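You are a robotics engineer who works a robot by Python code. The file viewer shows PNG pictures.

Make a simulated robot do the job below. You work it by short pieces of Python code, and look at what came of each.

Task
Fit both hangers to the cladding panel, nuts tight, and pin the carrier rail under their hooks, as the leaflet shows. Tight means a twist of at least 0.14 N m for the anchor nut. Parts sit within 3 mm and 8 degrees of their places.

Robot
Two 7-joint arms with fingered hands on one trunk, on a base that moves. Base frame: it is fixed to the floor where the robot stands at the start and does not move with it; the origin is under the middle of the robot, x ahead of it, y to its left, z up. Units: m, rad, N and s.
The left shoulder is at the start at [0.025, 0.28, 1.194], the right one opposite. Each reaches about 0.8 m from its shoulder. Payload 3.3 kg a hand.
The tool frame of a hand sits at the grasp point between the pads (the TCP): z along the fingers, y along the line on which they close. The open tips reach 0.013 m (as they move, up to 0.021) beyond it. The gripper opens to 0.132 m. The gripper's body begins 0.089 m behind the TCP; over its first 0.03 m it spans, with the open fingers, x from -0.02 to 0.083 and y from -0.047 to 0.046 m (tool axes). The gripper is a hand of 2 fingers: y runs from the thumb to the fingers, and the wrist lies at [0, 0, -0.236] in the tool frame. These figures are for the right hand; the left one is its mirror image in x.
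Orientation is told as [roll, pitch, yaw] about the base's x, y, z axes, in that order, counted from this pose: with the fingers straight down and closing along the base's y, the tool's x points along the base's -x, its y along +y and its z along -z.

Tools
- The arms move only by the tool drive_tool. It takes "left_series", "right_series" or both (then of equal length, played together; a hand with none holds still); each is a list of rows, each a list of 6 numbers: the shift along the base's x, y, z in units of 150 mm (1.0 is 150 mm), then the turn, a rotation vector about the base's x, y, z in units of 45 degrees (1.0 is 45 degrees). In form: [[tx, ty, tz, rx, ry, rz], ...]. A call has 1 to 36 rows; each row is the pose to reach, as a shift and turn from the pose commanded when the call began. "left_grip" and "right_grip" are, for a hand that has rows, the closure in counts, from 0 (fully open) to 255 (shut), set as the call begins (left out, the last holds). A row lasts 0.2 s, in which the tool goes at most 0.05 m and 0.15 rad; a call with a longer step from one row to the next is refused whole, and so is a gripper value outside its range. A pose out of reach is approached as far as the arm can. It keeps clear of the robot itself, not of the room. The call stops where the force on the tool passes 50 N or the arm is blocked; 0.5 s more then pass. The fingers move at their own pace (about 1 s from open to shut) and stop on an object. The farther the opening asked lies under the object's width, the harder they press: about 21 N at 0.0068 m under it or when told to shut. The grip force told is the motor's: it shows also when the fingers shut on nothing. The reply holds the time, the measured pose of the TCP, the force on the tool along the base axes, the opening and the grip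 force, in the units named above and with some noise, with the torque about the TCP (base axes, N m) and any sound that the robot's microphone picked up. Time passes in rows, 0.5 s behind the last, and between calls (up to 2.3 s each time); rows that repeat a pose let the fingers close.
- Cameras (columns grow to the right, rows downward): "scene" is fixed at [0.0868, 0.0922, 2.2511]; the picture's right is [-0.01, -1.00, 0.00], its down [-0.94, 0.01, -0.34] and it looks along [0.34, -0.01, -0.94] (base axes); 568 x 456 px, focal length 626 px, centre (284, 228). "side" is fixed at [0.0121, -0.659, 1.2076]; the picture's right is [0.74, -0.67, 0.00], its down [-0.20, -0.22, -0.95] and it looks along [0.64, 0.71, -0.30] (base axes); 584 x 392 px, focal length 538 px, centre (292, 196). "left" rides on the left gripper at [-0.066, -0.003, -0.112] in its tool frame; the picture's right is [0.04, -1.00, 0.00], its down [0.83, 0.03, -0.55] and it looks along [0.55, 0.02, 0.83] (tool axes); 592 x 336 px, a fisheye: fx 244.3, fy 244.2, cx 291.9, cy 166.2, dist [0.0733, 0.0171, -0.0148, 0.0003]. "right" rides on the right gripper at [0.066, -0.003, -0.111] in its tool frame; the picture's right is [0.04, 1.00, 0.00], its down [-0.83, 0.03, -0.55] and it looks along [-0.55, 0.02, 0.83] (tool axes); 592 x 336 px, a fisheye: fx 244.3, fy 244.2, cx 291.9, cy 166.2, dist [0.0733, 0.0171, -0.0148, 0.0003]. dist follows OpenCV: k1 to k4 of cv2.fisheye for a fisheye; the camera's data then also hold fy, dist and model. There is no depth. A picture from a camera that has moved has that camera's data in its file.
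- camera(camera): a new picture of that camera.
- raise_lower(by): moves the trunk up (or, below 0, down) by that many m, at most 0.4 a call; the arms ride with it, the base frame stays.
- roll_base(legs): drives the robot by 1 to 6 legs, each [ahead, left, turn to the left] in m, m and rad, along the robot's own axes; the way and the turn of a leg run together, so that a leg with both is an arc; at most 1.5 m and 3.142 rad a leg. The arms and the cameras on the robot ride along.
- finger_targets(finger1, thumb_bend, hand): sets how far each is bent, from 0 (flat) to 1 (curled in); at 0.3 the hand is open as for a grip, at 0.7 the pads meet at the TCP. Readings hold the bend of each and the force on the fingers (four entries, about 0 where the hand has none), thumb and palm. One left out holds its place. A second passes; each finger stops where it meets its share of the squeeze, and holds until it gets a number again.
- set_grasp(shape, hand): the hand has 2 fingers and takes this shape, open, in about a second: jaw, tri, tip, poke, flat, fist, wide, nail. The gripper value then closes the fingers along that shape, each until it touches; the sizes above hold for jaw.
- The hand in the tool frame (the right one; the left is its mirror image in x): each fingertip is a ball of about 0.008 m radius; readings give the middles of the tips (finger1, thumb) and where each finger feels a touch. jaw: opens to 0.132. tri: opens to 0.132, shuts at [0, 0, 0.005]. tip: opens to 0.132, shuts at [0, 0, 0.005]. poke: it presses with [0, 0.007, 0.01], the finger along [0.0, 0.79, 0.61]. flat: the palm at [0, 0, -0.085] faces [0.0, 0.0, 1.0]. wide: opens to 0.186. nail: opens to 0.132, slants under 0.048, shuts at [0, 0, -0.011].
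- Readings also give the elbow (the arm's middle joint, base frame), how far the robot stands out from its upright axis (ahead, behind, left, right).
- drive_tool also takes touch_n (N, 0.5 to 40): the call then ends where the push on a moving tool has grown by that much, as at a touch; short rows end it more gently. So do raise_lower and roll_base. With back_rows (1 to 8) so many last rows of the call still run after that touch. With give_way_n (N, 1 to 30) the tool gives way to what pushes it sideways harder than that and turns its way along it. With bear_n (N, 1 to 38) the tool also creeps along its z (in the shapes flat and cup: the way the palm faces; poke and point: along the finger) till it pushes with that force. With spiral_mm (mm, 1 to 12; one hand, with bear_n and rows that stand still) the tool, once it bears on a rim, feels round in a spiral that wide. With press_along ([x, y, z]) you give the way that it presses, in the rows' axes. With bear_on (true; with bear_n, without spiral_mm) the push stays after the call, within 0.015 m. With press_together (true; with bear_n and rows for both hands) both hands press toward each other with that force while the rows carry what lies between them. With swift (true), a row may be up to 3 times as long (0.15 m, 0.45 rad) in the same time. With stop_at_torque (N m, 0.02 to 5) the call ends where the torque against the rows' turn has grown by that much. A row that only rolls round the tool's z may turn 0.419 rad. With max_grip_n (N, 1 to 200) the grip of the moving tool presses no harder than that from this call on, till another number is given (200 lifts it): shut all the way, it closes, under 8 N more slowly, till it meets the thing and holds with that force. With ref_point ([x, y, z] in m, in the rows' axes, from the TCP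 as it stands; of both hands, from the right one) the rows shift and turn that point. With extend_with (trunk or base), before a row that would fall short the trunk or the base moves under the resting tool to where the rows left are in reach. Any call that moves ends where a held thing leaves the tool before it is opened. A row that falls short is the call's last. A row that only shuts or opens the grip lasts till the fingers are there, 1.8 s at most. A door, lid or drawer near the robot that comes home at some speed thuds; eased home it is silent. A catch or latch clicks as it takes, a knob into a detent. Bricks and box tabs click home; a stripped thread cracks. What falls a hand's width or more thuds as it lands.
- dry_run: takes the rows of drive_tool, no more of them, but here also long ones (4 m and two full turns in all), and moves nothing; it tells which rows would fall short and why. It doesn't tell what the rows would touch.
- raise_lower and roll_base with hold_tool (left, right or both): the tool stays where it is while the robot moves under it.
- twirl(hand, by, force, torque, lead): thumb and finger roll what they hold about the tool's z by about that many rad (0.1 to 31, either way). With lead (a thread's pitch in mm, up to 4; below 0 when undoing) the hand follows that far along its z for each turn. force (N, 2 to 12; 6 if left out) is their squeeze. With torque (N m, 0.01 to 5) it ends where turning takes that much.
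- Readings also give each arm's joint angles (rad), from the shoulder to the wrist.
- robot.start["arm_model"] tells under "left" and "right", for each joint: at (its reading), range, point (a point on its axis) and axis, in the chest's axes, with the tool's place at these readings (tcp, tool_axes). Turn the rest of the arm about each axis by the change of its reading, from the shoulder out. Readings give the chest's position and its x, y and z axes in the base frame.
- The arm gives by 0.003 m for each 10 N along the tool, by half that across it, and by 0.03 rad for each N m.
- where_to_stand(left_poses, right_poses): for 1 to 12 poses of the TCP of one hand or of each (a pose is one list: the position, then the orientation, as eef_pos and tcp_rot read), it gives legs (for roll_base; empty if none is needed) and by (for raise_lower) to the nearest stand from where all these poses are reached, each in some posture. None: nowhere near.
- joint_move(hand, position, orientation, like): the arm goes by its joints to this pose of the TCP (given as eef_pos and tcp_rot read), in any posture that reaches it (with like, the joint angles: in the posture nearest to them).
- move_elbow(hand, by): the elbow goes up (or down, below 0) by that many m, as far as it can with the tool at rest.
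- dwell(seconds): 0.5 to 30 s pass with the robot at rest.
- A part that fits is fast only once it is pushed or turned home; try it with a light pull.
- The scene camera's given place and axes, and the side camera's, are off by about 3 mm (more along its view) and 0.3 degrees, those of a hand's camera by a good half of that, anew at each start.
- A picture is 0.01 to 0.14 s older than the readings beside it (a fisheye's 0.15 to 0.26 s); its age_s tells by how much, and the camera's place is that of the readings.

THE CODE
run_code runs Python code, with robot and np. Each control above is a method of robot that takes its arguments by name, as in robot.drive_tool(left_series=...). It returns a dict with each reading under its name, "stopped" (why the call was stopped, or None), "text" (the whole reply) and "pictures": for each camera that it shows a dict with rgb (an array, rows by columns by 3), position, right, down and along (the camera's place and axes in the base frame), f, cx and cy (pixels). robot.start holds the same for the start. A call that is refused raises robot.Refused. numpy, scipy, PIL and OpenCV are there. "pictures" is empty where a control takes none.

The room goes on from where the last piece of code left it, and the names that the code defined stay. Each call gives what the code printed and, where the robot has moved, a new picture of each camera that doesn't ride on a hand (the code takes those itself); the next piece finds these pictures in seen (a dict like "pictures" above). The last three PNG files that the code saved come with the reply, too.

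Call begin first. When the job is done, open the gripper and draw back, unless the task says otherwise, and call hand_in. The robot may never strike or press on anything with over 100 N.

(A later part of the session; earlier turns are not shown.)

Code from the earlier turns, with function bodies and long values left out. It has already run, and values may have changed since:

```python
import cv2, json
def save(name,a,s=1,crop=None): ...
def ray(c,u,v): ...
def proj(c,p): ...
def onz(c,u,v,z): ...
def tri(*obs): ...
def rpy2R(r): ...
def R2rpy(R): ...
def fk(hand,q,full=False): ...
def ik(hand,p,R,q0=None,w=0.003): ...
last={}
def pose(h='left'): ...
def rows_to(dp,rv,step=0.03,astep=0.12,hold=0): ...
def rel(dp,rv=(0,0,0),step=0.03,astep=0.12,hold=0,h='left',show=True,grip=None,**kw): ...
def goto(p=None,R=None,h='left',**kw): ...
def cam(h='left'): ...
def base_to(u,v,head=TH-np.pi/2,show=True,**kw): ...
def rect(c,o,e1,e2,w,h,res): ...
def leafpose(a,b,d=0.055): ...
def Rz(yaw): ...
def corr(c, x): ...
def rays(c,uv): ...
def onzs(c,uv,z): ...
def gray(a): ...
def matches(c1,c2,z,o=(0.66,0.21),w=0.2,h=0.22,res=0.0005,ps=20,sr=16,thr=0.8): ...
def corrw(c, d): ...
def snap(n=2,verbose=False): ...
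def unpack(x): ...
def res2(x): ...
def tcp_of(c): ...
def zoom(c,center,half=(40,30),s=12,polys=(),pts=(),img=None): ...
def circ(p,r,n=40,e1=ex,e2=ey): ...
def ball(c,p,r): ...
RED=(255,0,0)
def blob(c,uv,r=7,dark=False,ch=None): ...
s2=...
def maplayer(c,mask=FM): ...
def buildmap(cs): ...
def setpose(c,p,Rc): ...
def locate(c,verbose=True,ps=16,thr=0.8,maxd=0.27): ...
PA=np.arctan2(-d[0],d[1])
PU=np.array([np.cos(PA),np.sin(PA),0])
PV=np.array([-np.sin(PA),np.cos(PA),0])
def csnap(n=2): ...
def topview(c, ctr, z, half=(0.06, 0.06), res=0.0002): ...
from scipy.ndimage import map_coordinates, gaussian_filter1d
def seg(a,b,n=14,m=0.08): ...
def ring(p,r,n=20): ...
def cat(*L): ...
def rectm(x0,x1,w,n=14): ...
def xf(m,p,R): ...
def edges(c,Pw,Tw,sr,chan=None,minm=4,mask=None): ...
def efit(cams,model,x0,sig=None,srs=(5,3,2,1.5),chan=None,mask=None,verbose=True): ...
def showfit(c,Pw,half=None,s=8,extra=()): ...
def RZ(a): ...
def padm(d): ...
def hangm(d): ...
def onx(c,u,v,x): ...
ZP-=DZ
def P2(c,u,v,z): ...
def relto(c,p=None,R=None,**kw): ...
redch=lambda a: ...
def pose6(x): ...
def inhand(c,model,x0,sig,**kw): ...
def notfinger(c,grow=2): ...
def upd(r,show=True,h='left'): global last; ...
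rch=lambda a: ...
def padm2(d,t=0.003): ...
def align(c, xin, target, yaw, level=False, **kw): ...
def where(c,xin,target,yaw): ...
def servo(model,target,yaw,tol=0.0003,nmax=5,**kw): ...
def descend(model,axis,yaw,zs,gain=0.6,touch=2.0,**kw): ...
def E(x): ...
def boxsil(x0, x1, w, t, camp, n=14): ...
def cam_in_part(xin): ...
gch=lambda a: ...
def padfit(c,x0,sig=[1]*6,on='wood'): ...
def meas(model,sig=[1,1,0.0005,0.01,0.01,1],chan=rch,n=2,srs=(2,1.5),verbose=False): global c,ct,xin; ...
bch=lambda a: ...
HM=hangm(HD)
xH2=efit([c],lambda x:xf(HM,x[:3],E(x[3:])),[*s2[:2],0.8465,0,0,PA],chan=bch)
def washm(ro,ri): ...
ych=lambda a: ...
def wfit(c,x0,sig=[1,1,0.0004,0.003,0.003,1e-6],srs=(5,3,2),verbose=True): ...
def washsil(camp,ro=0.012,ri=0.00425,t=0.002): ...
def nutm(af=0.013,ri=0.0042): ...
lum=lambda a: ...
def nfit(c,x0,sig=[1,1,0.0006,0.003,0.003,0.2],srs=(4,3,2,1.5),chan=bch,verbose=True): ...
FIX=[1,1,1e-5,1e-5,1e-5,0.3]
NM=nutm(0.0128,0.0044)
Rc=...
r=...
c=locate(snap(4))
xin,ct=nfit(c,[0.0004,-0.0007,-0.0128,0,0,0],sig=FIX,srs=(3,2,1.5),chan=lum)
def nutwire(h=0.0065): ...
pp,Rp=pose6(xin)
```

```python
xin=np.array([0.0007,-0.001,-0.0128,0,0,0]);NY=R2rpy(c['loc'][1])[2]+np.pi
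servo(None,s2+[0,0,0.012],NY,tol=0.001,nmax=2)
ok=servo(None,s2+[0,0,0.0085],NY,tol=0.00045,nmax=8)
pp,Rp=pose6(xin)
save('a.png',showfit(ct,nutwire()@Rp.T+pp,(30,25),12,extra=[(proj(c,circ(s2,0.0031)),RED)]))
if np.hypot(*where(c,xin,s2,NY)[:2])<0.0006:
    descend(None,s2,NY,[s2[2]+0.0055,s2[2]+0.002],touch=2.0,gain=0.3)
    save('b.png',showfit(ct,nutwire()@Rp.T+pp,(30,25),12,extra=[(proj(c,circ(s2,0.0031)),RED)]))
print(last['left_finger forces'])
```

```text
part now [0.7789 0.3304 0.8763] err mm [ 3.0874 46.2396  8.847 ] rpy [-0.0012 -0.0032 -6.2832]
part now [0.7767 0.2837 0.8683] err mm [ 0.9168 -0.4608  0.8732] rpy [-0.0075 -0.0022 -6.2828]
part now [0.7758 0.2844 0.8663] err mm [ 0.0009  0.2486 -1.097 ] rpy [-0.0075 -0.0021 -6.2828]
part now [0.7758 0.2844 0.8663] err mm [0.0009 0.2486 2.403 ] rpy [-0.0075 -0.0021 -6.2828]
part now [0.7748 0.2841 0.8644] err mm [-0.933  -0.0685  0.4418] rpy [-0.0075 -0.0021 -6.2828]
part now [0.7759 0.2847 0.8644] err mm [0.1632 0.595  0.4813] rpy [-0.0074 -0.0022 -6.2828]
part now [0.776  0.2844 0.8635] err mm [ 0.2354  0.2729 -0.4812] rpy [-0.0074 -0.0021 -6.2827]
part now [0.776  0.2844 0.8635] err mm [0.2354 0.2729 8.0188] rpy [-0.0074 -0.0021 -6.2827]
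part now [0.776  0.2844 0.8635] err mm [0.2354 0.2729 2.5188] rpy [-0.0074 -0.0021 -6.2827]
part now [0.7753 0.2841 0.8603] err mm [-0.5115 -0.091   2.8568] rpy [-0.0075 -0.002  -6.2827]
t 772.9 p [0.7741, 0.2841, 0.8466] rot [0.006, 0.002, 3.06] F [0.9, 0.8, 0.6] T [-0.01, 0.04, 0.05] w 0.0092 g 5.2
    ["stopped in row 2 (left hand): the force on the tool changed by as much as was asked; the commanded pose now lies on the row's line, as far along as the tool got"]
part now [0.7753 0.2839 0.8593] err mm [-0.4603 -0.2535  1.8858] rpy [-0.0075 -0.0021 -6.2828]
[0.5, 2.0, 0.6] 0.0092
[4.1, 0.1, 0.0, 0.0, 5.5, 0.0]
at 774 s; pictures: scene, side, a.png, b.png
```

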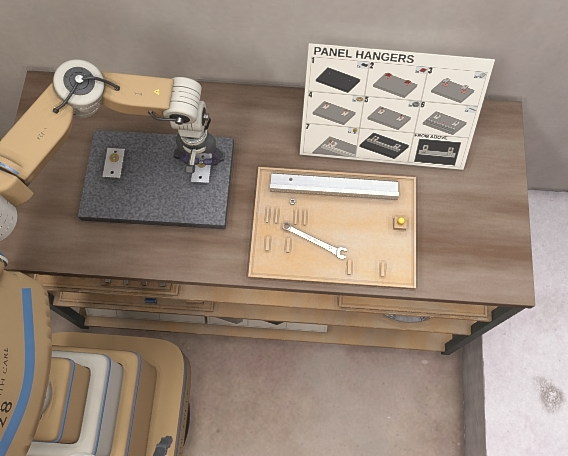

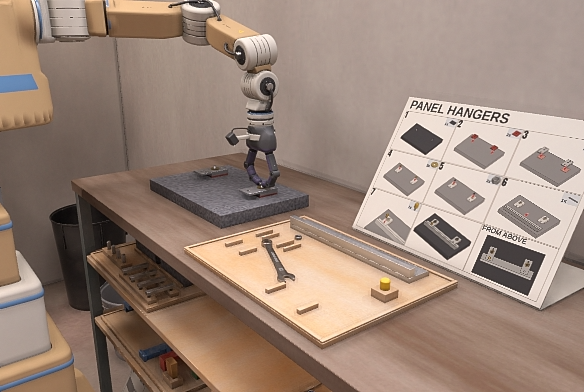

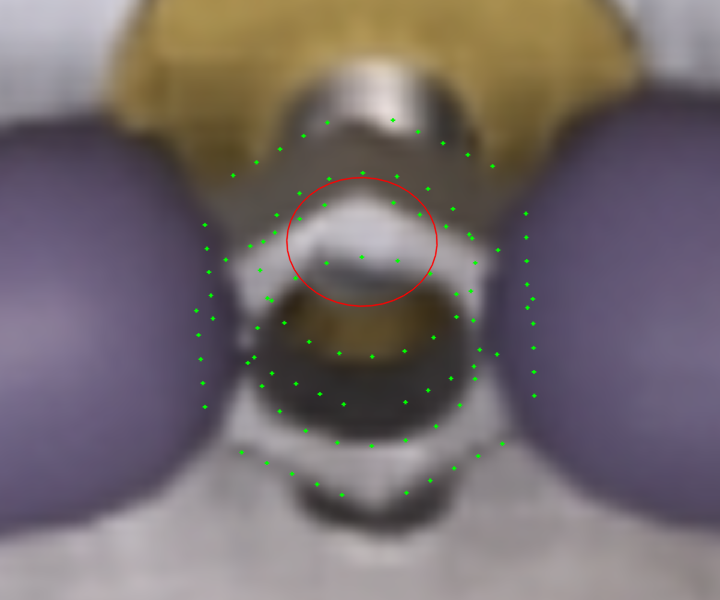

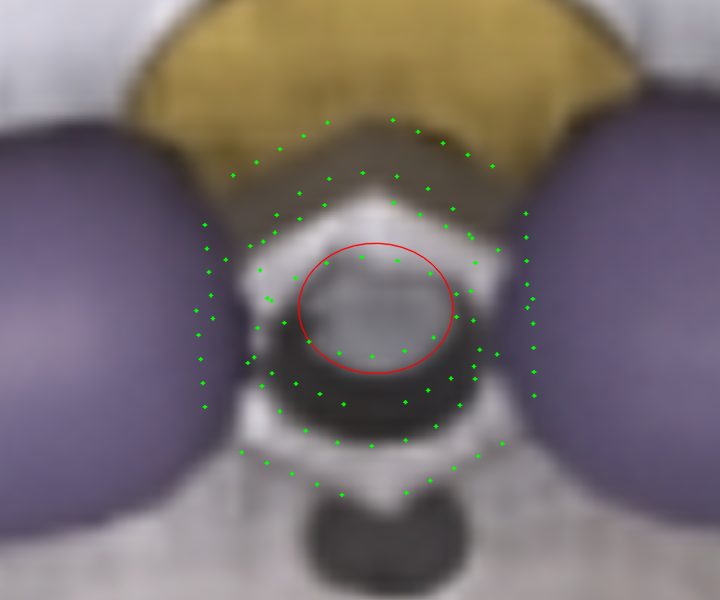

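```python
rel([0.0003,0.0007,0],hold=2)
meas(None);p0,Rc=c['loc'];print(Rc.T@(s2-p0))
ref=np.r_[(s2-p0)[:2],0]
r=rel([0,0,-0.0004],[0,0,-1.57],astep=0.1,hold=2,ref_point=list(ref),stop_at_torque=0.12);print(r['left_finger forces'])
meas(None);p0,Rc=c['loc'];print(p0,Rc.T@(s2-p0))
save('a.png',showfit(ct,nutwire()@Rp.T+pp,(30,25),12,extra=[(proj(c,circ(s2,0.0031)),RED)]))
```

```text
t 774.5 p [0.7741, 0.2845, 0.8469] rot [0.006, 0.002, 3.06] F [-0.6, -0.7, 1.0] T [0.0, 0.01, 0.02] w 0.0092 g 5.1
[ 0.0011 -0.0005 -0.0086]
t 780.2 p [0.7766, 0.2847, 0.8465] rot [0.004, -0.004, 1.493] F [-1.7, -0.1, 0.5] T [0.02, 0.01, 0.0] w 0.0096 g 4.7
[4.6, 0.0, 0.0, 0.0, 3.2, 0.1]
[0.7758 0.2855 0.8463] [ 0.0013 -0.0001 -0.0092]
at 781 s; pictures: scene, side, a.png
```

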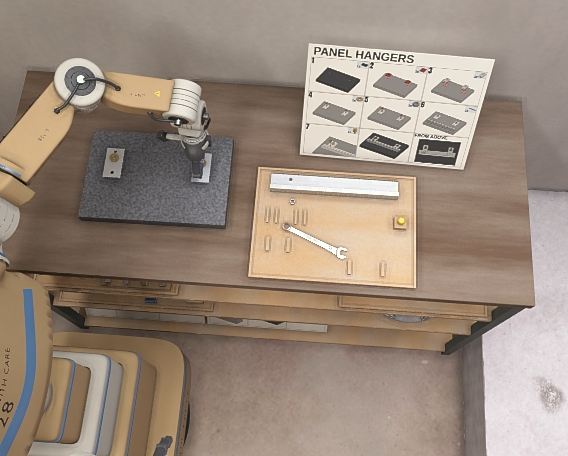

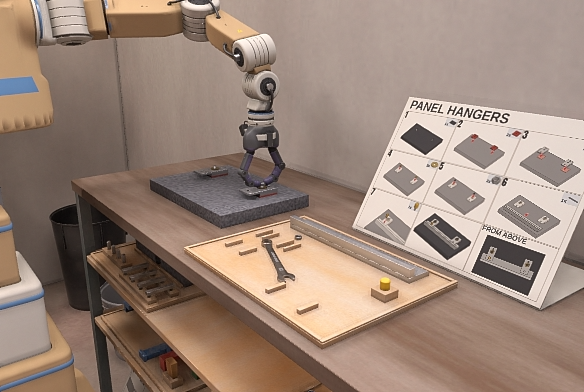

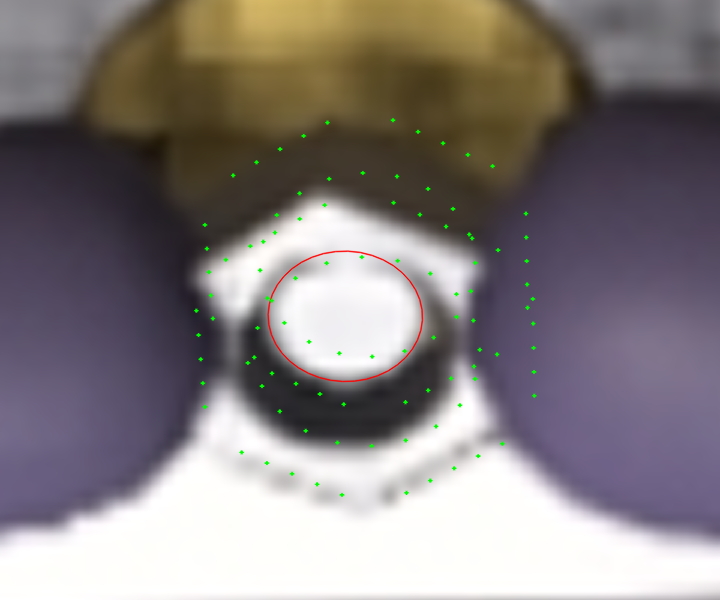

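```python
ref=np.r_[(s2-p0)[:2],0]
r=rel([0,0,-0.0003],[0,0,-1.57],astep=0.1,hold=2,ref_point=list(ref),stop_at_torque=0.12);print(r['left_finger forces'])
meas(None);p0,Rc=c['loc'];print(p0,Rc.T@(s2-p0))
save('a.png',zoom(c,(291,160),(30,25),12,polys=[(proj(c,circ(s2,0.0031)),RED)]))
STRICT=False
r=upd(robot.twirl(hand='left',by=3.0,force=6));print(r['left_fingertips'],r['left_joint angles'])
STRICT=True
meas(None);p0,Rc=c['loc'];print(p0,Rc.T@(s2-p0))
save('b.png',zoom(c,(291,160),(30,25),12,polys=[(proj(c,circ(s2,0.0031)),RED)]))
```

```text
t 784.9 p [0.7771, 0.2843, 0.8446] rot [0.006, 0.003, -0.073] F [-0.2, 0.3, 0.1] T [-0.04, -0.02, 0.02] w 0.0103 g 5.1
[4.6, 0.1, 0.0, 0.1, 3.7, 0.0]
[0.7775 0.2846 0.8453] [ 0.0017 -0.0005 -0.0101]
t 800.6 p [0.7757, 0.2841, 0.8456] rot [0.002, 0.005, -0.986] F [1.0, -0.5, -0.4] T [-0.03, 0.0, 0.02] w 0.0171 g 0.0
    ['fingers rolled: 3.002', 'strokes: 2']
[[-0.0001, 0.0162, -0.011], [-0.0003, -0.0166, -0.0116]] [1.644, 1.239, -1.943, 1.244, -1.272, 0.117, -2.45]
[0.7766 0.2844 0.845 ] [ 0.0003 -0.0008 -0.0104]
at 802 s; pictures: scene, side, a.png, b.png
```

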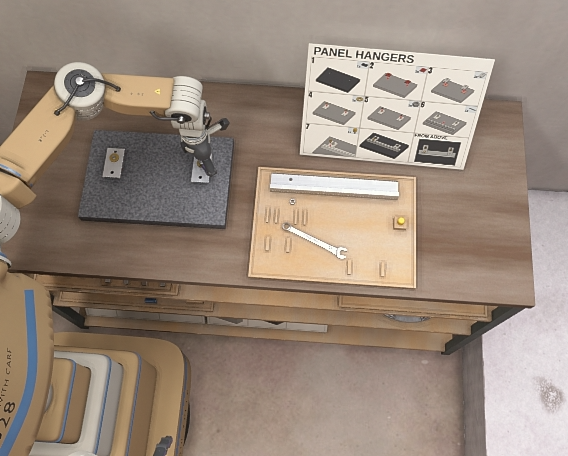

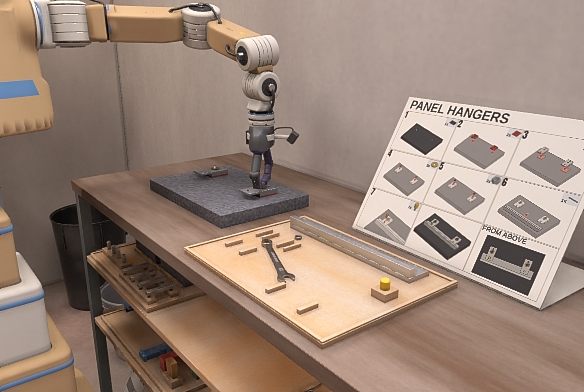

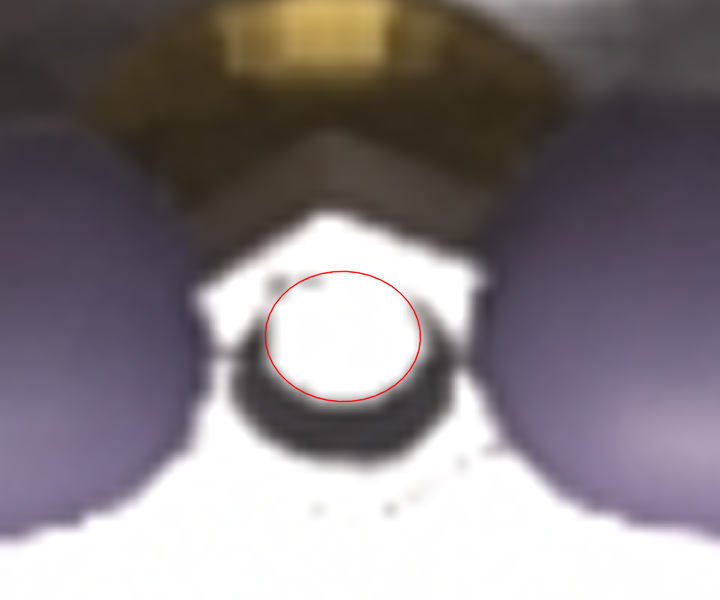

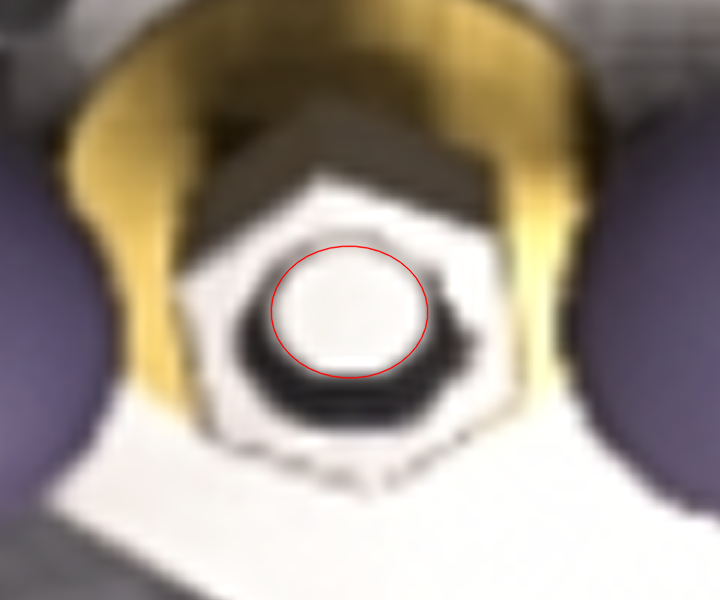

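```python
def nutstate(c,s,z0,verbose=True):
    best=None
    for a0 in np.arange(4)*np.pi/12:
        def mod(x): return xf(nutm(0.013,0.0044),np.array([s[0],s[1],x[0]]),RZ(x[1]))
        x=efit([c],mod,[z0,a0],sig=[0.003,0.3],chan=bch,mask=notfinger(c),srs=(3,2,1.5),verbose=False)
        Pw,Tw=mod(x);e,nn,ok=edges(c,Pw,Tw,1.5,bch,mask=notfinger(c));sc=((np.abs(((proj(c,Pw)-e)*nn).sum(1))<0.6)&ok).sum()
        if best is None or sc>best[0]: best=(sc,x,Pw)
    if verbose: print('nut top z',round(best[1][0],4),'angle deg',round(np.degrees(best[1][1])%60,1),'score',best[0])
    return best[1],best[2]
xs,Pw=nutstate(c,s2,0.8578)
rel(Rc@[0,0,0]+[0,0,0.0006],hold=1)
STRICT=False
r=upd(robot.twirl(hand='left',by=8.0,force=6,torque=0.1));print(r['left_fingertips'],r['left_joint angles'])
STRICT=True
meas(None);p0,Rc=c['loc'];print(p0,Rc.T@(s2-p0));xs,Pw=nutstate(c,s2,0.8562)
save('b.png',showfit(c,Pw,(30,25),12,extra=[(proj(c,circ(s2,0.0031)),RED)]))
```

```text
nut top z 0.8579 angle deg 10.2 score 36
t 802.1 p [0.7768, 0.2852, 0.8463] rot [0.002, 0.005, -0.986] F [0.8, -1.3, 1.1] T [0.0, -0.03, -0.01] w 0.017 g 0.2
t 838.1 p [0.7752, 0.2838, 0.8482] rot [0.01, 0.003, 0.427] F [1.0, -0.5, 0.1] T [-0.01, 0.0, 0.01] w 0.0173 g 0.1
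    ['fingers rolled: 7.994', 'strokes: 4']
[[-0.0001, 0.0162, -0.011], [-0.0003, -0.0166, -0.0116]] [1.29, 1.244, -1.381, 1.171, -1.449, -0.047, -1.14]
[0.7757 0.2846 0.8471] [ 0.0001 -0.0004 -0.0083]
nut top z 0.856 angle deg 37.9 score 34
at 839 s; pictures: scene, side, b.png
```

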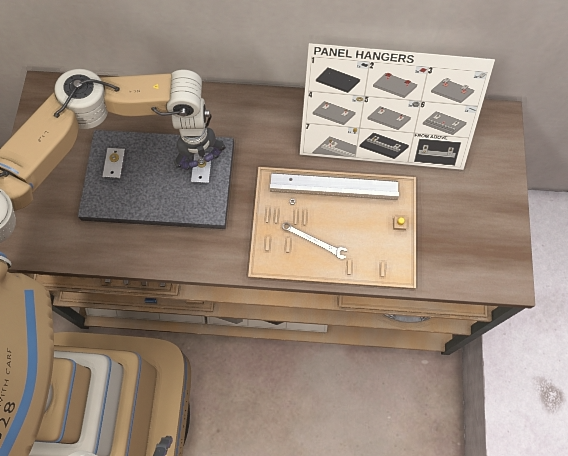

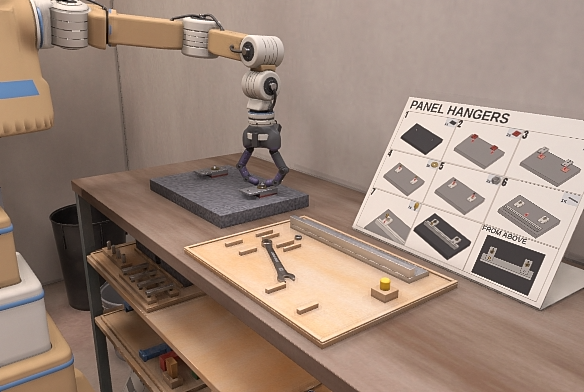

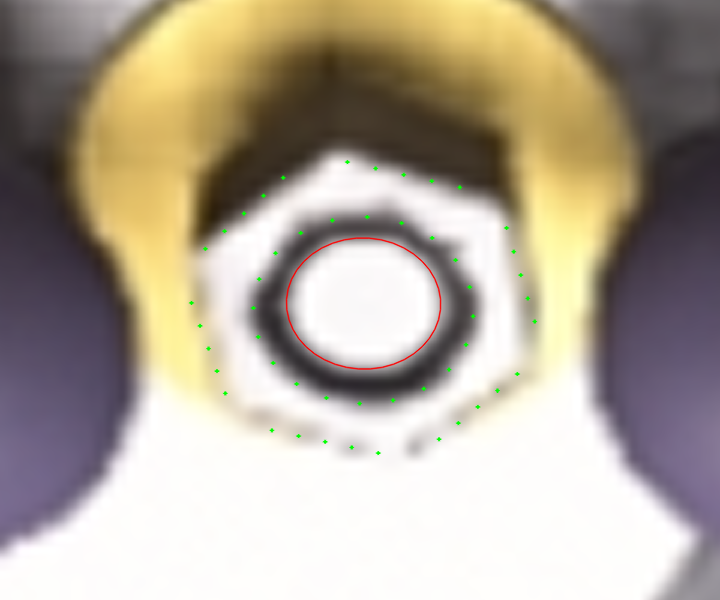

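```python
relto(c,[s2[0]+0.0002,s2[1],0.8458],Rz(R2rpy(Rc)[2]),hold=1)
meas(None);p0,Rc=c['loc'];print(p0,Rc.T@(s2-p0))
STRICT=False
r=upd(robot.twirl(hand='left',by=8.0,force=6,torque=0.1));print(r['left_fingertips'],r['left_joint angles'])
STRICT=True
meas(None);p0,Rc=c['loc'];print(p0,Rc.T@(s2-p0));xs,Pw=nutstate(c,s2,0.855)
save('b.png',showfit(c,Pw,(30,25),12,extra=[(proj(c,circ(s2,0.0031)),RED)]))
```

```text
t 839.7 p [0.7758, 0.2842, 0.8469] rot [0.01, 0.003, 0.427] F [-0.6, -0.8, 0.1] T [-0.02, -0.01, -0.01] w 0.0173 g 0.1
[0.775  0.2839 0.8458] [-0.0008 -0.0001 -0.0097]
t 877.2 p [0.7746, 0.2847, 0.8494] rot [0.006, -0.004, 1.848] F [0.2, 0.4, 0.7] T [0.01, -0.01, -0.01] w 0.0172 g 0.0
    ['fingers rolled: 7.994', 'strokes: 5']
[[-0.0001, 0.0162, -0.011], [-0.0002, -0.0169, -0.0116]] [1.234, 1.243, -1.288, 1.175, -1.473, -0.079, 0.276]
[0.7742 0.2839 0.8478] [ 0.0002 -0.0016 -0.0076]
nut top z 0.8547 angle deg 3.9 score 31
at 878 s; pictures: scene, side, b.png
```

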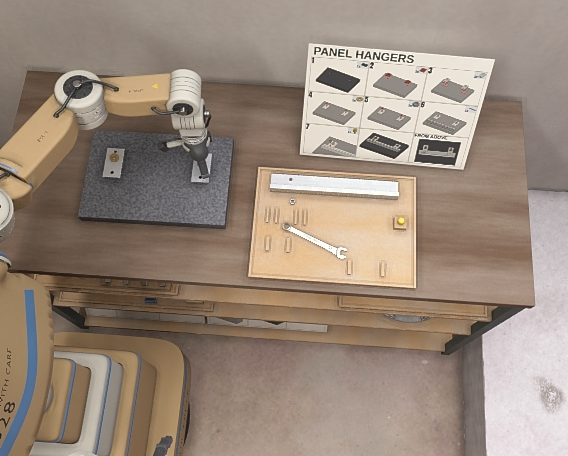

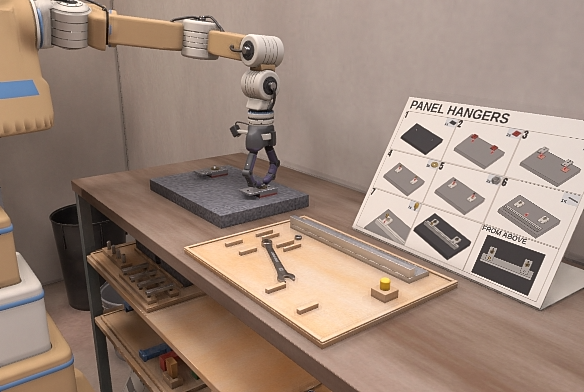

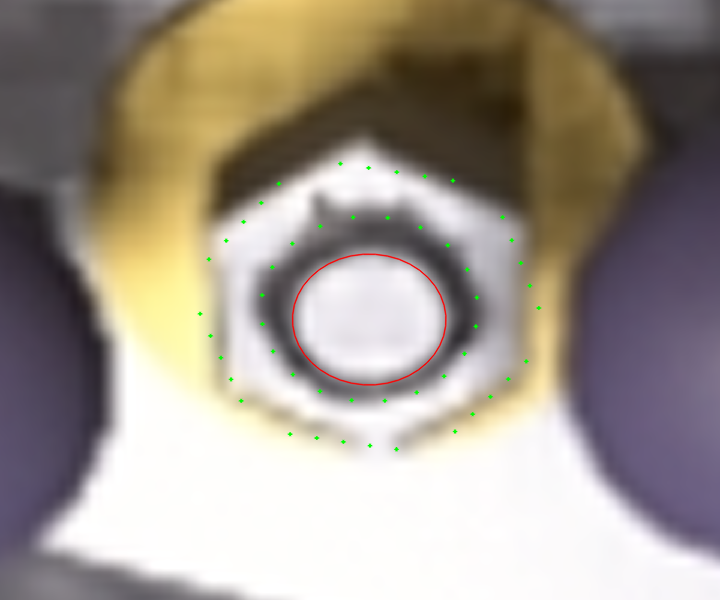

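```python
def nutstate(c,s,z0,verbose=True):
    g=cv2.GaussianBlur(c['rgb'].astype(np.float32),(0,0),0.5);best=None
    Pm,Tm=nutm(0.013,0.0044);Nm=np.c_[Tm[:,1],-Tm[:,0],0*Tm[:,0]]
    sg=np.r_[np.ones(30),-np.ones(20)*0.6]
    for z in z0+np.arange(-10,11)*0.0002:
        for a in np.radians(np.arange(0,60,1.5)):
            R_=RZ(a);Pw=Pm@R_.T+[s[0],s[1],z];Nw=Nm@R_.T
            ui=proj(c,Pw-Nw*0.0004);uo=proj(c,Pw+Nw*0.0003)
            d=(map_coordinates(g[...,2],[ui[:,1],ui[:,0]],order=1)-map_coordinates(g[...,2],[uo[:,1],uo[:,0]],order=1))*sg
            sc=(np.sign(d)*np.sqrt(np.abs(d))).sum()
            if best is None or sc>best[0]: best=(sc,np.array([z,a]),Pw)
    if verbose: print('nut top z',round(best[1][0],4),'angle deg',round(np.degrees(best[1][1])%60,1),'score',round(best[0]))
    return best[1],best[2]
xs,Pw=nutstate(c,s2,0.855)
def flat_yaw(a,near): return near+((a-near+np.pi/6)%(np.pi/3)-np.pi/6)
def over(s,z,yaw,tol=0.0006,n=4):
    for i in range(n):
        p0,Rc=c['loc'];t=np.r_[s[:2],z]+Rz(yaw)@[0,0.0005,0]
        dy=(yaw-R2rpy(Rc)[2]+np.pi)%(2*np.pi)-np.pi
        if np.abs(t-p0).max()<tol and abs(dy)<0.03: break
        g=1 if i==0 else 0.7
        if i==0: relto(c,t,Rz(yaw),hold=1,show=False,step=0.004,astep=0.14)
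        else: rel((t-p0)*g,hold=1,show=False)
        meas(None)
    p0,Rc=c['loc'];print('tcp',p0,R2rpy(Rc),'axis in tool',Rc.T@(s-p0))
yaw=flat_yaw(xs[1],R2rpy(Rc)[2])
over(s2,0.8456,yaw)
r=rel([0,0,0],hold=8,grip=255,max_grip_n=10);print(r['left_fingertips'],r['left_finger forces'])
for k in range(6):
    r=rel([0,0,0],[0,0,-0.1],astep=0.05,hold=4,show=False);print(r['left_tcp_rot'],r['left_ft_torque'],r['left_wrist_force'],r['left_width'],r['left_finger forces'])
    if r['left_ft_torque'][2]>0.12: break
meas(None);p0,Rc=c['loc'];print(p0,R2rpy(Rc),Rc.T@(s2-p0));xs,Pw=nutstate(c,s2,0.855)
save('b.png',showfit(c,Pw,(30,25),12,extra=[(proj(c,circ(s2,0.0031)),RED)]))
```

```text
nut top z 0.854 angle deg 51.0 score 283
tcp [0.7747 0.2837 0.8449] [-0.0041 -0.0014  1.9361] axis in tool [-0.0001 -0.0012 -0.0105]
t 886.7 p [0.7754, 0.2833, 0.8444] rot [-0.005, -0.004, 1.934] F [0.6, -0.1, 0.0] T [-0.05, 0.05, 0.02] w 0.0085 g 9.7
[[-0.0003, 0.0119, -0.0112], [-0.0002, -0.0127, -0.0117]] [7.0, 0.1, 0.1, 0.1, 7.3, 0.0]
[0.003, 0.001, 1.84] [-0.01, -0.01, 0.02] [-0.5, -1.3, 0.5] 0.0089 [7.5, 0.0, 0.0, 0.0, 6.8, 0.0]
[0.003, -0.002, 1.736] [0.0, -0.02, 0.02] [2.2, 0.8, 1.4] 0.0083 [6.5, 0.1, 0.0, 0.0, 9.0, 0.1]
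[0.0, -0.004, 1.642] [-0.01, 0.01, 0.03] [-0.5, 1.7, 0.4] 0.0083 [7.2, 0.1, 0.0, 0.1, 7.3, 0.0]
[0.002, -0.006, 1.539] [-0.01, 0.01, 0.01] [-0.2, 2.3, -0.4] 0.0082 [7.3, 0.0, 0.0, 0.0, 6.9, 0.0]
[0.006, 0.0, 1.438] [-0.01, -0.01, 0.05] [-0.4, 1.7, 0.6] 0.0082 [7.4, 0.0, 0.0, 0.1, 6.8, 0.0]
[0.0, -0.004, 1.34] [-0.01, -0.05, 0.01] [-0.3, 2.2, 1.8] 0.0085 [8.2, 0.0, 0.0, 0.1, 8.4, 0.1]
[0.7748 0.2841 0.846 ] [-0.0023 -0.0018  1.3403] [-0.0002 -0.0009 -0.0094]
nut top z 0.854 angle deg 12.0 score 196
at 896 s; pictures: scene, side, b.png
```

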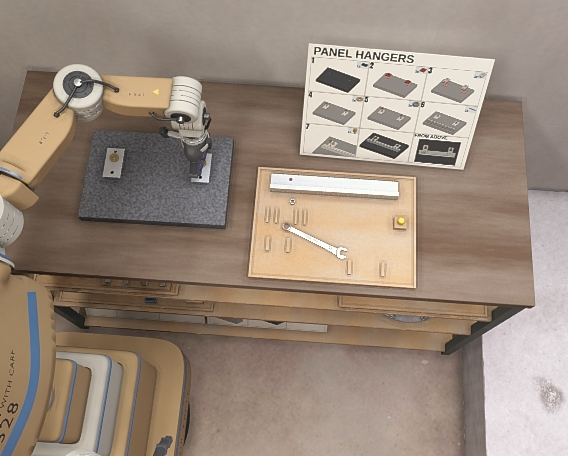

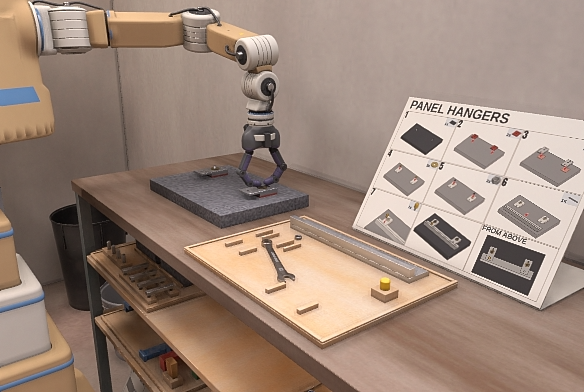

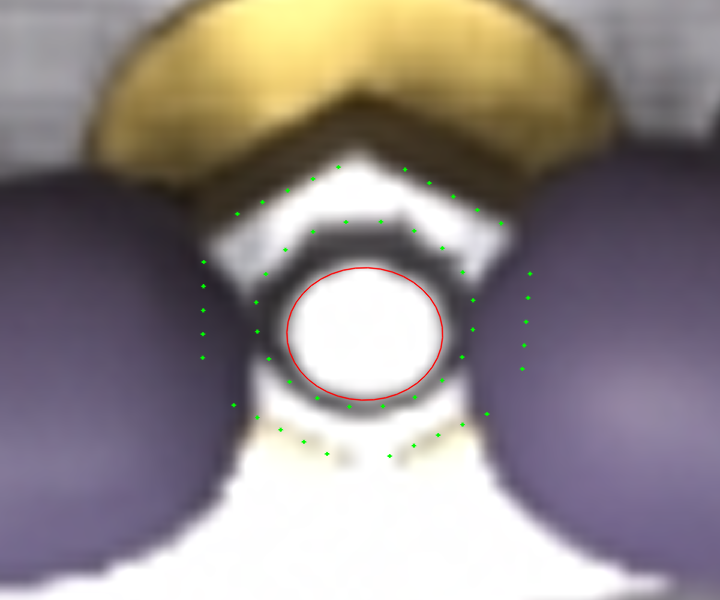

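```python
def turnlog(n,da=0.2,lim=0.12,hold=3):
    for k in range(n):
        r=rel([0,0,0],[0,0,-da],astep=0.05,hold=hold,show=False);print(r['left_tcp_rot'],r['left_ft_torque'],r['left_wrist_force'],r['left_width'],r['left_grasp_force'],r['left_finger forces'])
        if r['left_ft_torque'][2]>lim: break
turnlog(12,lim=0.08)
meas(None);p0,Rc=c['loc'];print(p0,R2rpy(Rc),np.degrees(R2rpy(Rc)[2])%60,Rc.T@(s2-p0));xs,Pw=nutstate(c,s2,0.854)
save('b.png',showfit(c,Pw,(30,25),12,extra=[(proj(c,circ(s2,0.0031)),RED)]))
```

```text
[0.004, -0.004, 1.141] [-0.03, -0.03, 0.05] [-1.9, 1.4, 0.0] 0.0078 10.3 [9.6, 0.0, 0.0, 0.0, 7.0, 0.0]
[-0.003, -0.002, 0.937] [-0.01, 0.02, 0.05] [-1.3, 1.1, 2.5] 0.0079 10.3 [9.3, 0.0, 0.0, 0.1, 8.3, 0.0]
[-0.001, -0.002, 0.742] [-0.02, 0.0, 0.08] [2.6, 0.3, 3.1] 0.0076 10.3 [8.1, 0.0, 0.0, 0.1, 10.3, 0.0]
[0.003, -0.003, 0.538] [-0.02, 0.03, 0.06] [0.3, 3.0, 3.7] 0.0077 9.9 [10.7, 0.1, 0.0, 0.1, 7.9, 0.1]
[0.0, 0.004, 0.34] [0.0, -0.01, 0.05] [0.1, 3.1, 1.7] 0.0076 9.7 [10.2, 0.0, 0.0, 0.0, 8.4, 0.0]
[0.002, -0.002, 0.138] [0.01, 0.01, 0.11] [0.6, 2.2, 2.9] 0.0081 10.0 [11.0, 0.0, 0.0, 0.1, 9.4, 0.0]
[0.7757 0.2843 0.8465] [ 0.002  -0.0012  0.1375] 7.8810019362526536 [-0.0001 -0.0001 -0.0089]
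nut top z 0.854 angle deg 22.5 score 232
at 906 s; pictures: scene, side, b.png
```

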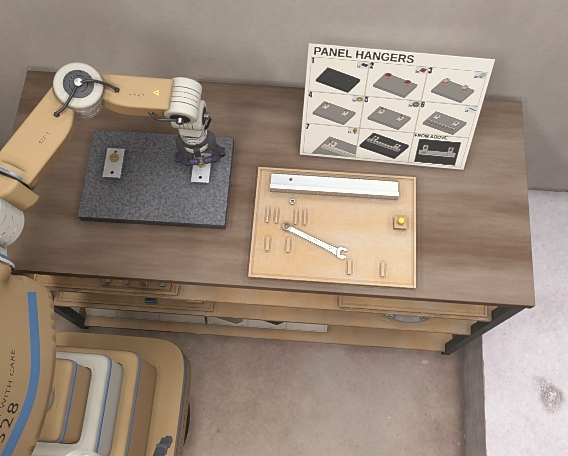

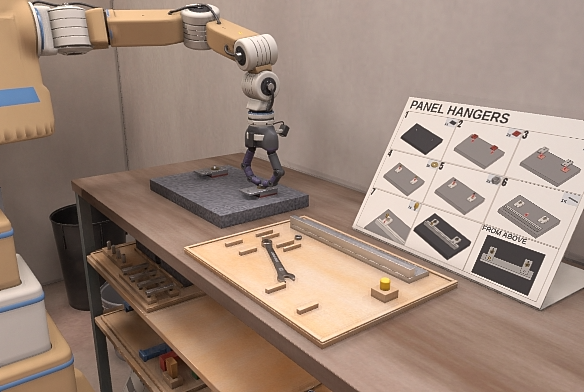

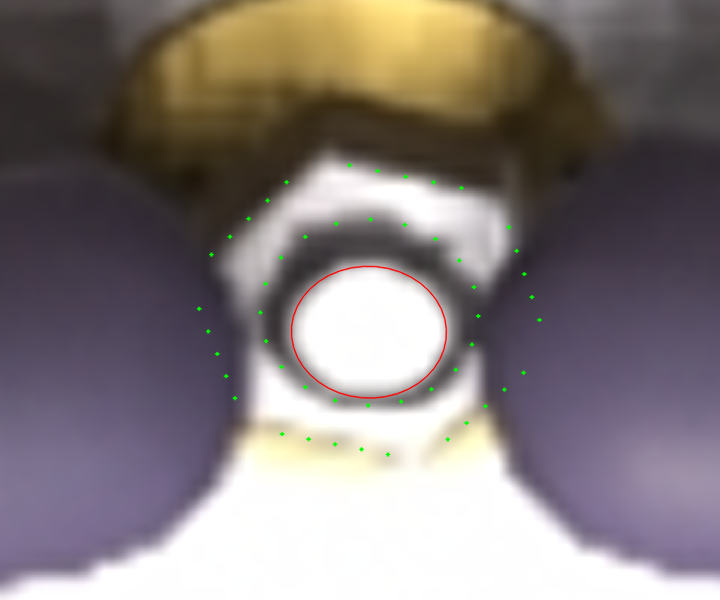

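```python
r=rel([0,0,0],grip=218,hold=3)
meas(None);xs,Pw=nutstate(c,s2,0.854)
yaw=flat_yaw(xs[1],1.3)
over(s2,0.8450,yaw)
r=upd(robot.dwell(seconds=2));T0=r['left_ft_torque'][2]
r=rel([0,0,0],hold=8,grip=255,max_grip_n=20);print(r['left_fingertips'],r['left_finger forces'])
turnlog(8,da=0.08,lim=0.22,hold=6)
meas(None);p0,Rc=c['loc'];print(p0,R2rpy(Rc),np.degrees(R2rpy(Rc)[2])%60,Rc.T@(s2-p0));xs,Pw=nutstate(c,s2,0.854)
save('b.png',showfit(c,Pw,(30,25),12,extra=[(proj(c,circ(s2,0.0031)),RED)]))
```

```text
t 907.2 p [0.7768, 0.2842, 0.8446] rot [0.005, 0.0, 0.137] F [0.3, -0.8, -0.3] T [-0.03, -0.01, -0.01] w 0.0181 g 0.0
nut top z 0.854 angle deg 24.0 score 356
tcp [0.7758 0.2842 0.8457] [-0.0012 -0.0006  1.4654] axis in tool [ 0.0001  0.     -0.0097]
t 918.4 p [0.7752, 0.2846, 0.8463] rot [0.0, -0.002, 1.465] F [0.0, -0.4, 0.0] T [0.0, 0.0, 0.02] w 0.0182 g 0.0
t 921.0 p [0.7759, 0.2838, 0.8464] rot [0.0, -0.002, 1.464] F [-1.9, 0.3, 2.9] T [0.03, -0.01, -0.03] w 0.0075 g 19.9
[[0.0001, 0.0119, -0.0113], [0.0, -0.0119, -0.0116]] [16.6, 0.1, 0.0, 0.0, 15.4, 0.0]
[0.0, -0.001, 1.392] [0.03, -0.01, 0.05] [-1.5, -2.4, 3.0] 0.0077 20.1 [16.0, 0.1, 0.0, 0.0, 15.8, 0.0]
[0.002, 0.0, 1.313] [0.01, 0.02, 0.1] [-1.1, -2.2, 2.9] 0.0077 20.1 [16.2, 0.0, 0.1, 0.0, 16.7, 0.0]
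[-0.001, -0.001, 1.233] [0.0, 0.0, 0.13] [-0.3, -1.7, 5.6] 0.0077 20.0 [17.2, 0.1, 0.0, 0.1, 18.6, 0.0]
[-0.005, -0.002, 1.151] [-0.06, -0.01, 0.09] [2.7, -2.4, 4.4] 0.0071 19.8 [15.9, 0.1, 0.0, 0.0, 19.9, 0.1]
[-0.003, -0.001, 1.07] [-0.08, -0.05, 0.16] [2.5, 0.4, 6.0] 0.0072 20.0 [16.9, 0.0, 0.0, 0.1, 20.4, 0.0]
[-0.006, -0.005, 0.996] [-0.07, -0.01, 0.16] [2.7, -0.7, 3.2] 0.0071 19.7 [16.2, 0.1, 0.0, 0.0, 19.6, 0.0]
[0.003, -0.002, 0.916] [-0.04, -0.03, 0.14] [2.0, -0.1, 2.8] 0.0073 20.0 [16.3, 0.0, 0.0, 0.1, 19.8, 0.0]
[-0.004, 0.001, 0.834] [-0.04, -0.03, 0.18] [-0.5, 0.0, 5.7] 0.0072 19.7 [18.4, 0.1, 0.0, 0.1, 19.4, 0.0]
[0.7755 0.285  0.8475] [-0.0046  0.0001  0.8339] 47.77985427414926 [ 0.0005 -0.0008 -0.008 ]
nut top z 0.854 angle deg 51.0 score 193
at 936 s; pictures: scene, side, b.png
```

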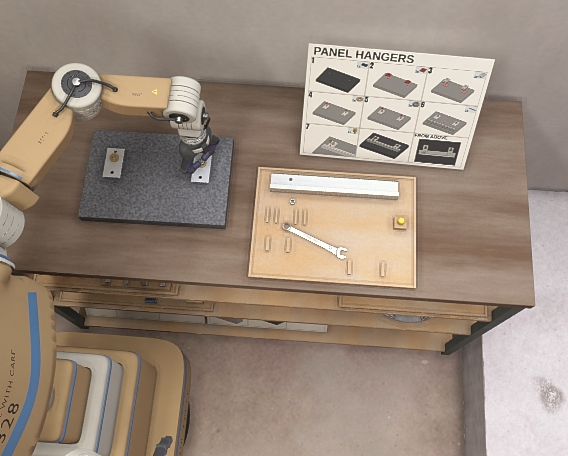

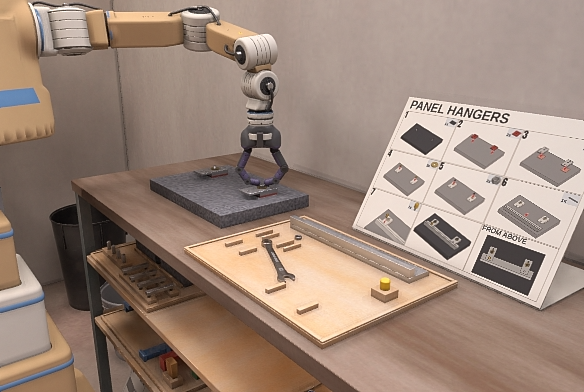

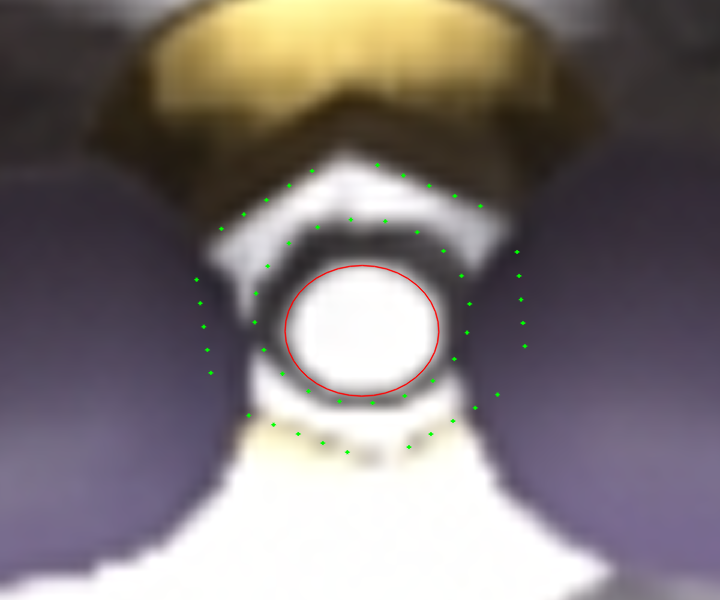

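```python
turnlog(8,da=0.08,lim=0.25,hold=8)
r=upd(robot.dwell(seconds=3))
meas(None);p0,Rc=c['loc'];print(p0,R2rpy(Rc),np.degrees(R2rpy(Rc)[2])%60,Rc.T@(s2-p0));xs,Pw=nutstate(c,s2,0.854)
save('b.png',showfit(c,Pw,(30,25),12,extra=[(proj(c,circ(s2,0.0031)),RED)]))
```

```text
[-0.003, 0.004, 0.755] [-0.03, -0.04, 0.18] [-0.3, 0.1, 5.7] 0.0072 19.9 [18.7, 0.0, 0.0, 0.0, 19.3, 0.1]
[-0.002, 0.001, 0.676] [0.0, -0.04, 0.21] [2.9, 0.3, 5.9] 0.0072 19.8 [18.1, 0.1, 0.0, 0.0, 20.8, 0.1]
[-0.004, 0.002, 0.597] [0.0, 0.01, 0.21] [-0.7, 1.7, 6.1] 0.0073 19.5 [19.4, 0.1, 0.0, 0.0, 19.6, 0.1]
[-0.006, 0.002, 0.516] [-0.06, 0.01, 0.21] [1.9, -1.7, 5.2] 0.0073 20.5 [18.6, 0.0, 0.0, 0.0, 22.9, 0.0]
[-0.005, 0.002, 0.437] [-0.02, 0.0, 0.2] [1.5, 1.2, 5.6] 0.0078 19.7 [20.1, 0.0, 0.1, 0.0, 22.5, 0.0]
[-0.004, 0.0, 0.357] [-0.08, 0.01, 0.18] [2.1, 0.5, 5.4] 0.0079 20.3 [20.6, 0.1, 0.0, 0.1, 22.8, 0.0]
[-0.009, -0.001, 0.273] [-0.01, 0.0, 0.11] [2.0, -0.7, 4.6] 0.0076 19.3 [19.4, 0.0, 0.0, 0.1, 23.0, 0.1]
[-0.004, 0.001, 0.19] [0.01, 0.0, 0.09] [-0.2, -0.9, 7.5] 0.0083 19.9 [20.3, 0.0, 0.0, 0.0, 22.5, 0.1]
t 955.5 p [0.775, 0.2847, 0.847] rot [-0.004, 0.001, 0.188] F [0.6, -1.3, 7.4] T [-0.03, -0.02, 0.1] w 0.0083 g 20.0
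[0.7751 0.2846 0.8474] [-0.0047 -0.0009  0.1884] 10.793774423198787 [-0.0006 -0.0006 -0.008 ]
nut top z 0.854 angle deg 34.5 score 312
at 957 s; pictures: scene, side, b.png
```

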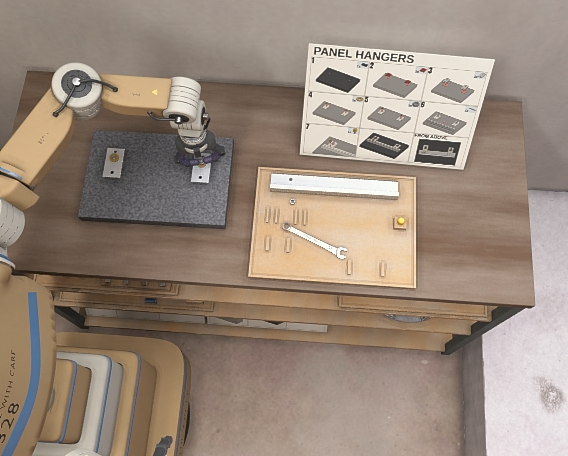

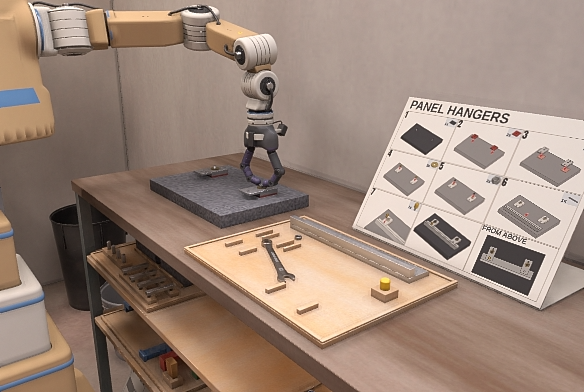

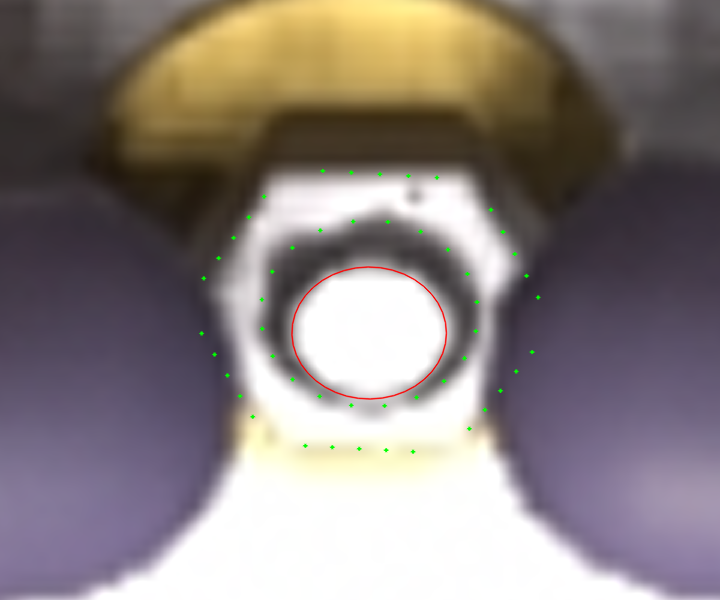

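```python
r=rel([0,0,0],grip=215,hold=3,max_grip_n=5)
r=upd(robot.dwell(seconds=3))
meas(None,n=4);xs,Pw=nutstate(c,s2,0.854)
save('a.png',showfit(c,Pw,(30,25),12,extra=[(proj(c,circ(s2,0.0031)),RED)]))
rel([0,0,0.03],step=0.008);goto(None,Rz(PA+np.pi/2));goto(None,Rz(PA+np.pi))
meas(None,n=4);xs,Pw=nutstate(c,s2,0.854)
save('b.png',zoom(c,proj(c,s2-PU*0.01),(60,60),7))
x=efit([c],lambda x:xf(HM,x[:3],E(x[3:])),xH2,chan=bch);print(x[:3]-[*s2[:2],ZP],x[3:]-[0,0,PA]);xH2=x
```

```text
t 958.5 p [0.7751, 0.2844, 0.8472] rot [-0.001, 0.001, 0.183] F [0.0, 0.3, 0.4] T [-0.04, -0.02, 0.02] w 0.0209 g 0.0
t 961.5 p [0.7751, 0.2845, 0.8471] rot [-0.001, 0.001, 0.183] F [0.0, 0.5, -0.6] T [-0.04, -0.03, 0.02] w 0.0209 g 0.0
nut top z 0.8538 angle deg 37.5 score 353
t 963.8 p [0.7747, 0.2858, 0.8756] rot [-0.003, 0.001, 0.183] F [-0.1, 0.7, 0.5] T [0.01, 0.01, 0.02] w 0.0208 g 0.1
t 966.4 p [0.7753, 0.2847, 0.8754] rot [0.002, -0.002, 1.496] F [-0.4, 0.7, 0.5] T [0.0, 0.0, 0.02] w 0.0208 g 0.0
t 969.5 p [0.7751, 0.2852, 0.8772] rot [-0.006, 0.002, 3.064] F [0.4, -0.1, 0.1] T [0.02, -0.01, 0.0] w 0.0208 g 0.2
nut top z 0.8542 angle deg 40.5 score 328
fit n 122 / 132 med px 0.18 inl 0.89 [ 0.7757  0.284   0.847  -0.0076 -0.0016 -0.0867]
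[-0.0001 -0.0002  0.017 ] [-0.0076 -0.0016 -0.0071]
at 970 s; pictures: scene, side, a.png, b.png
```

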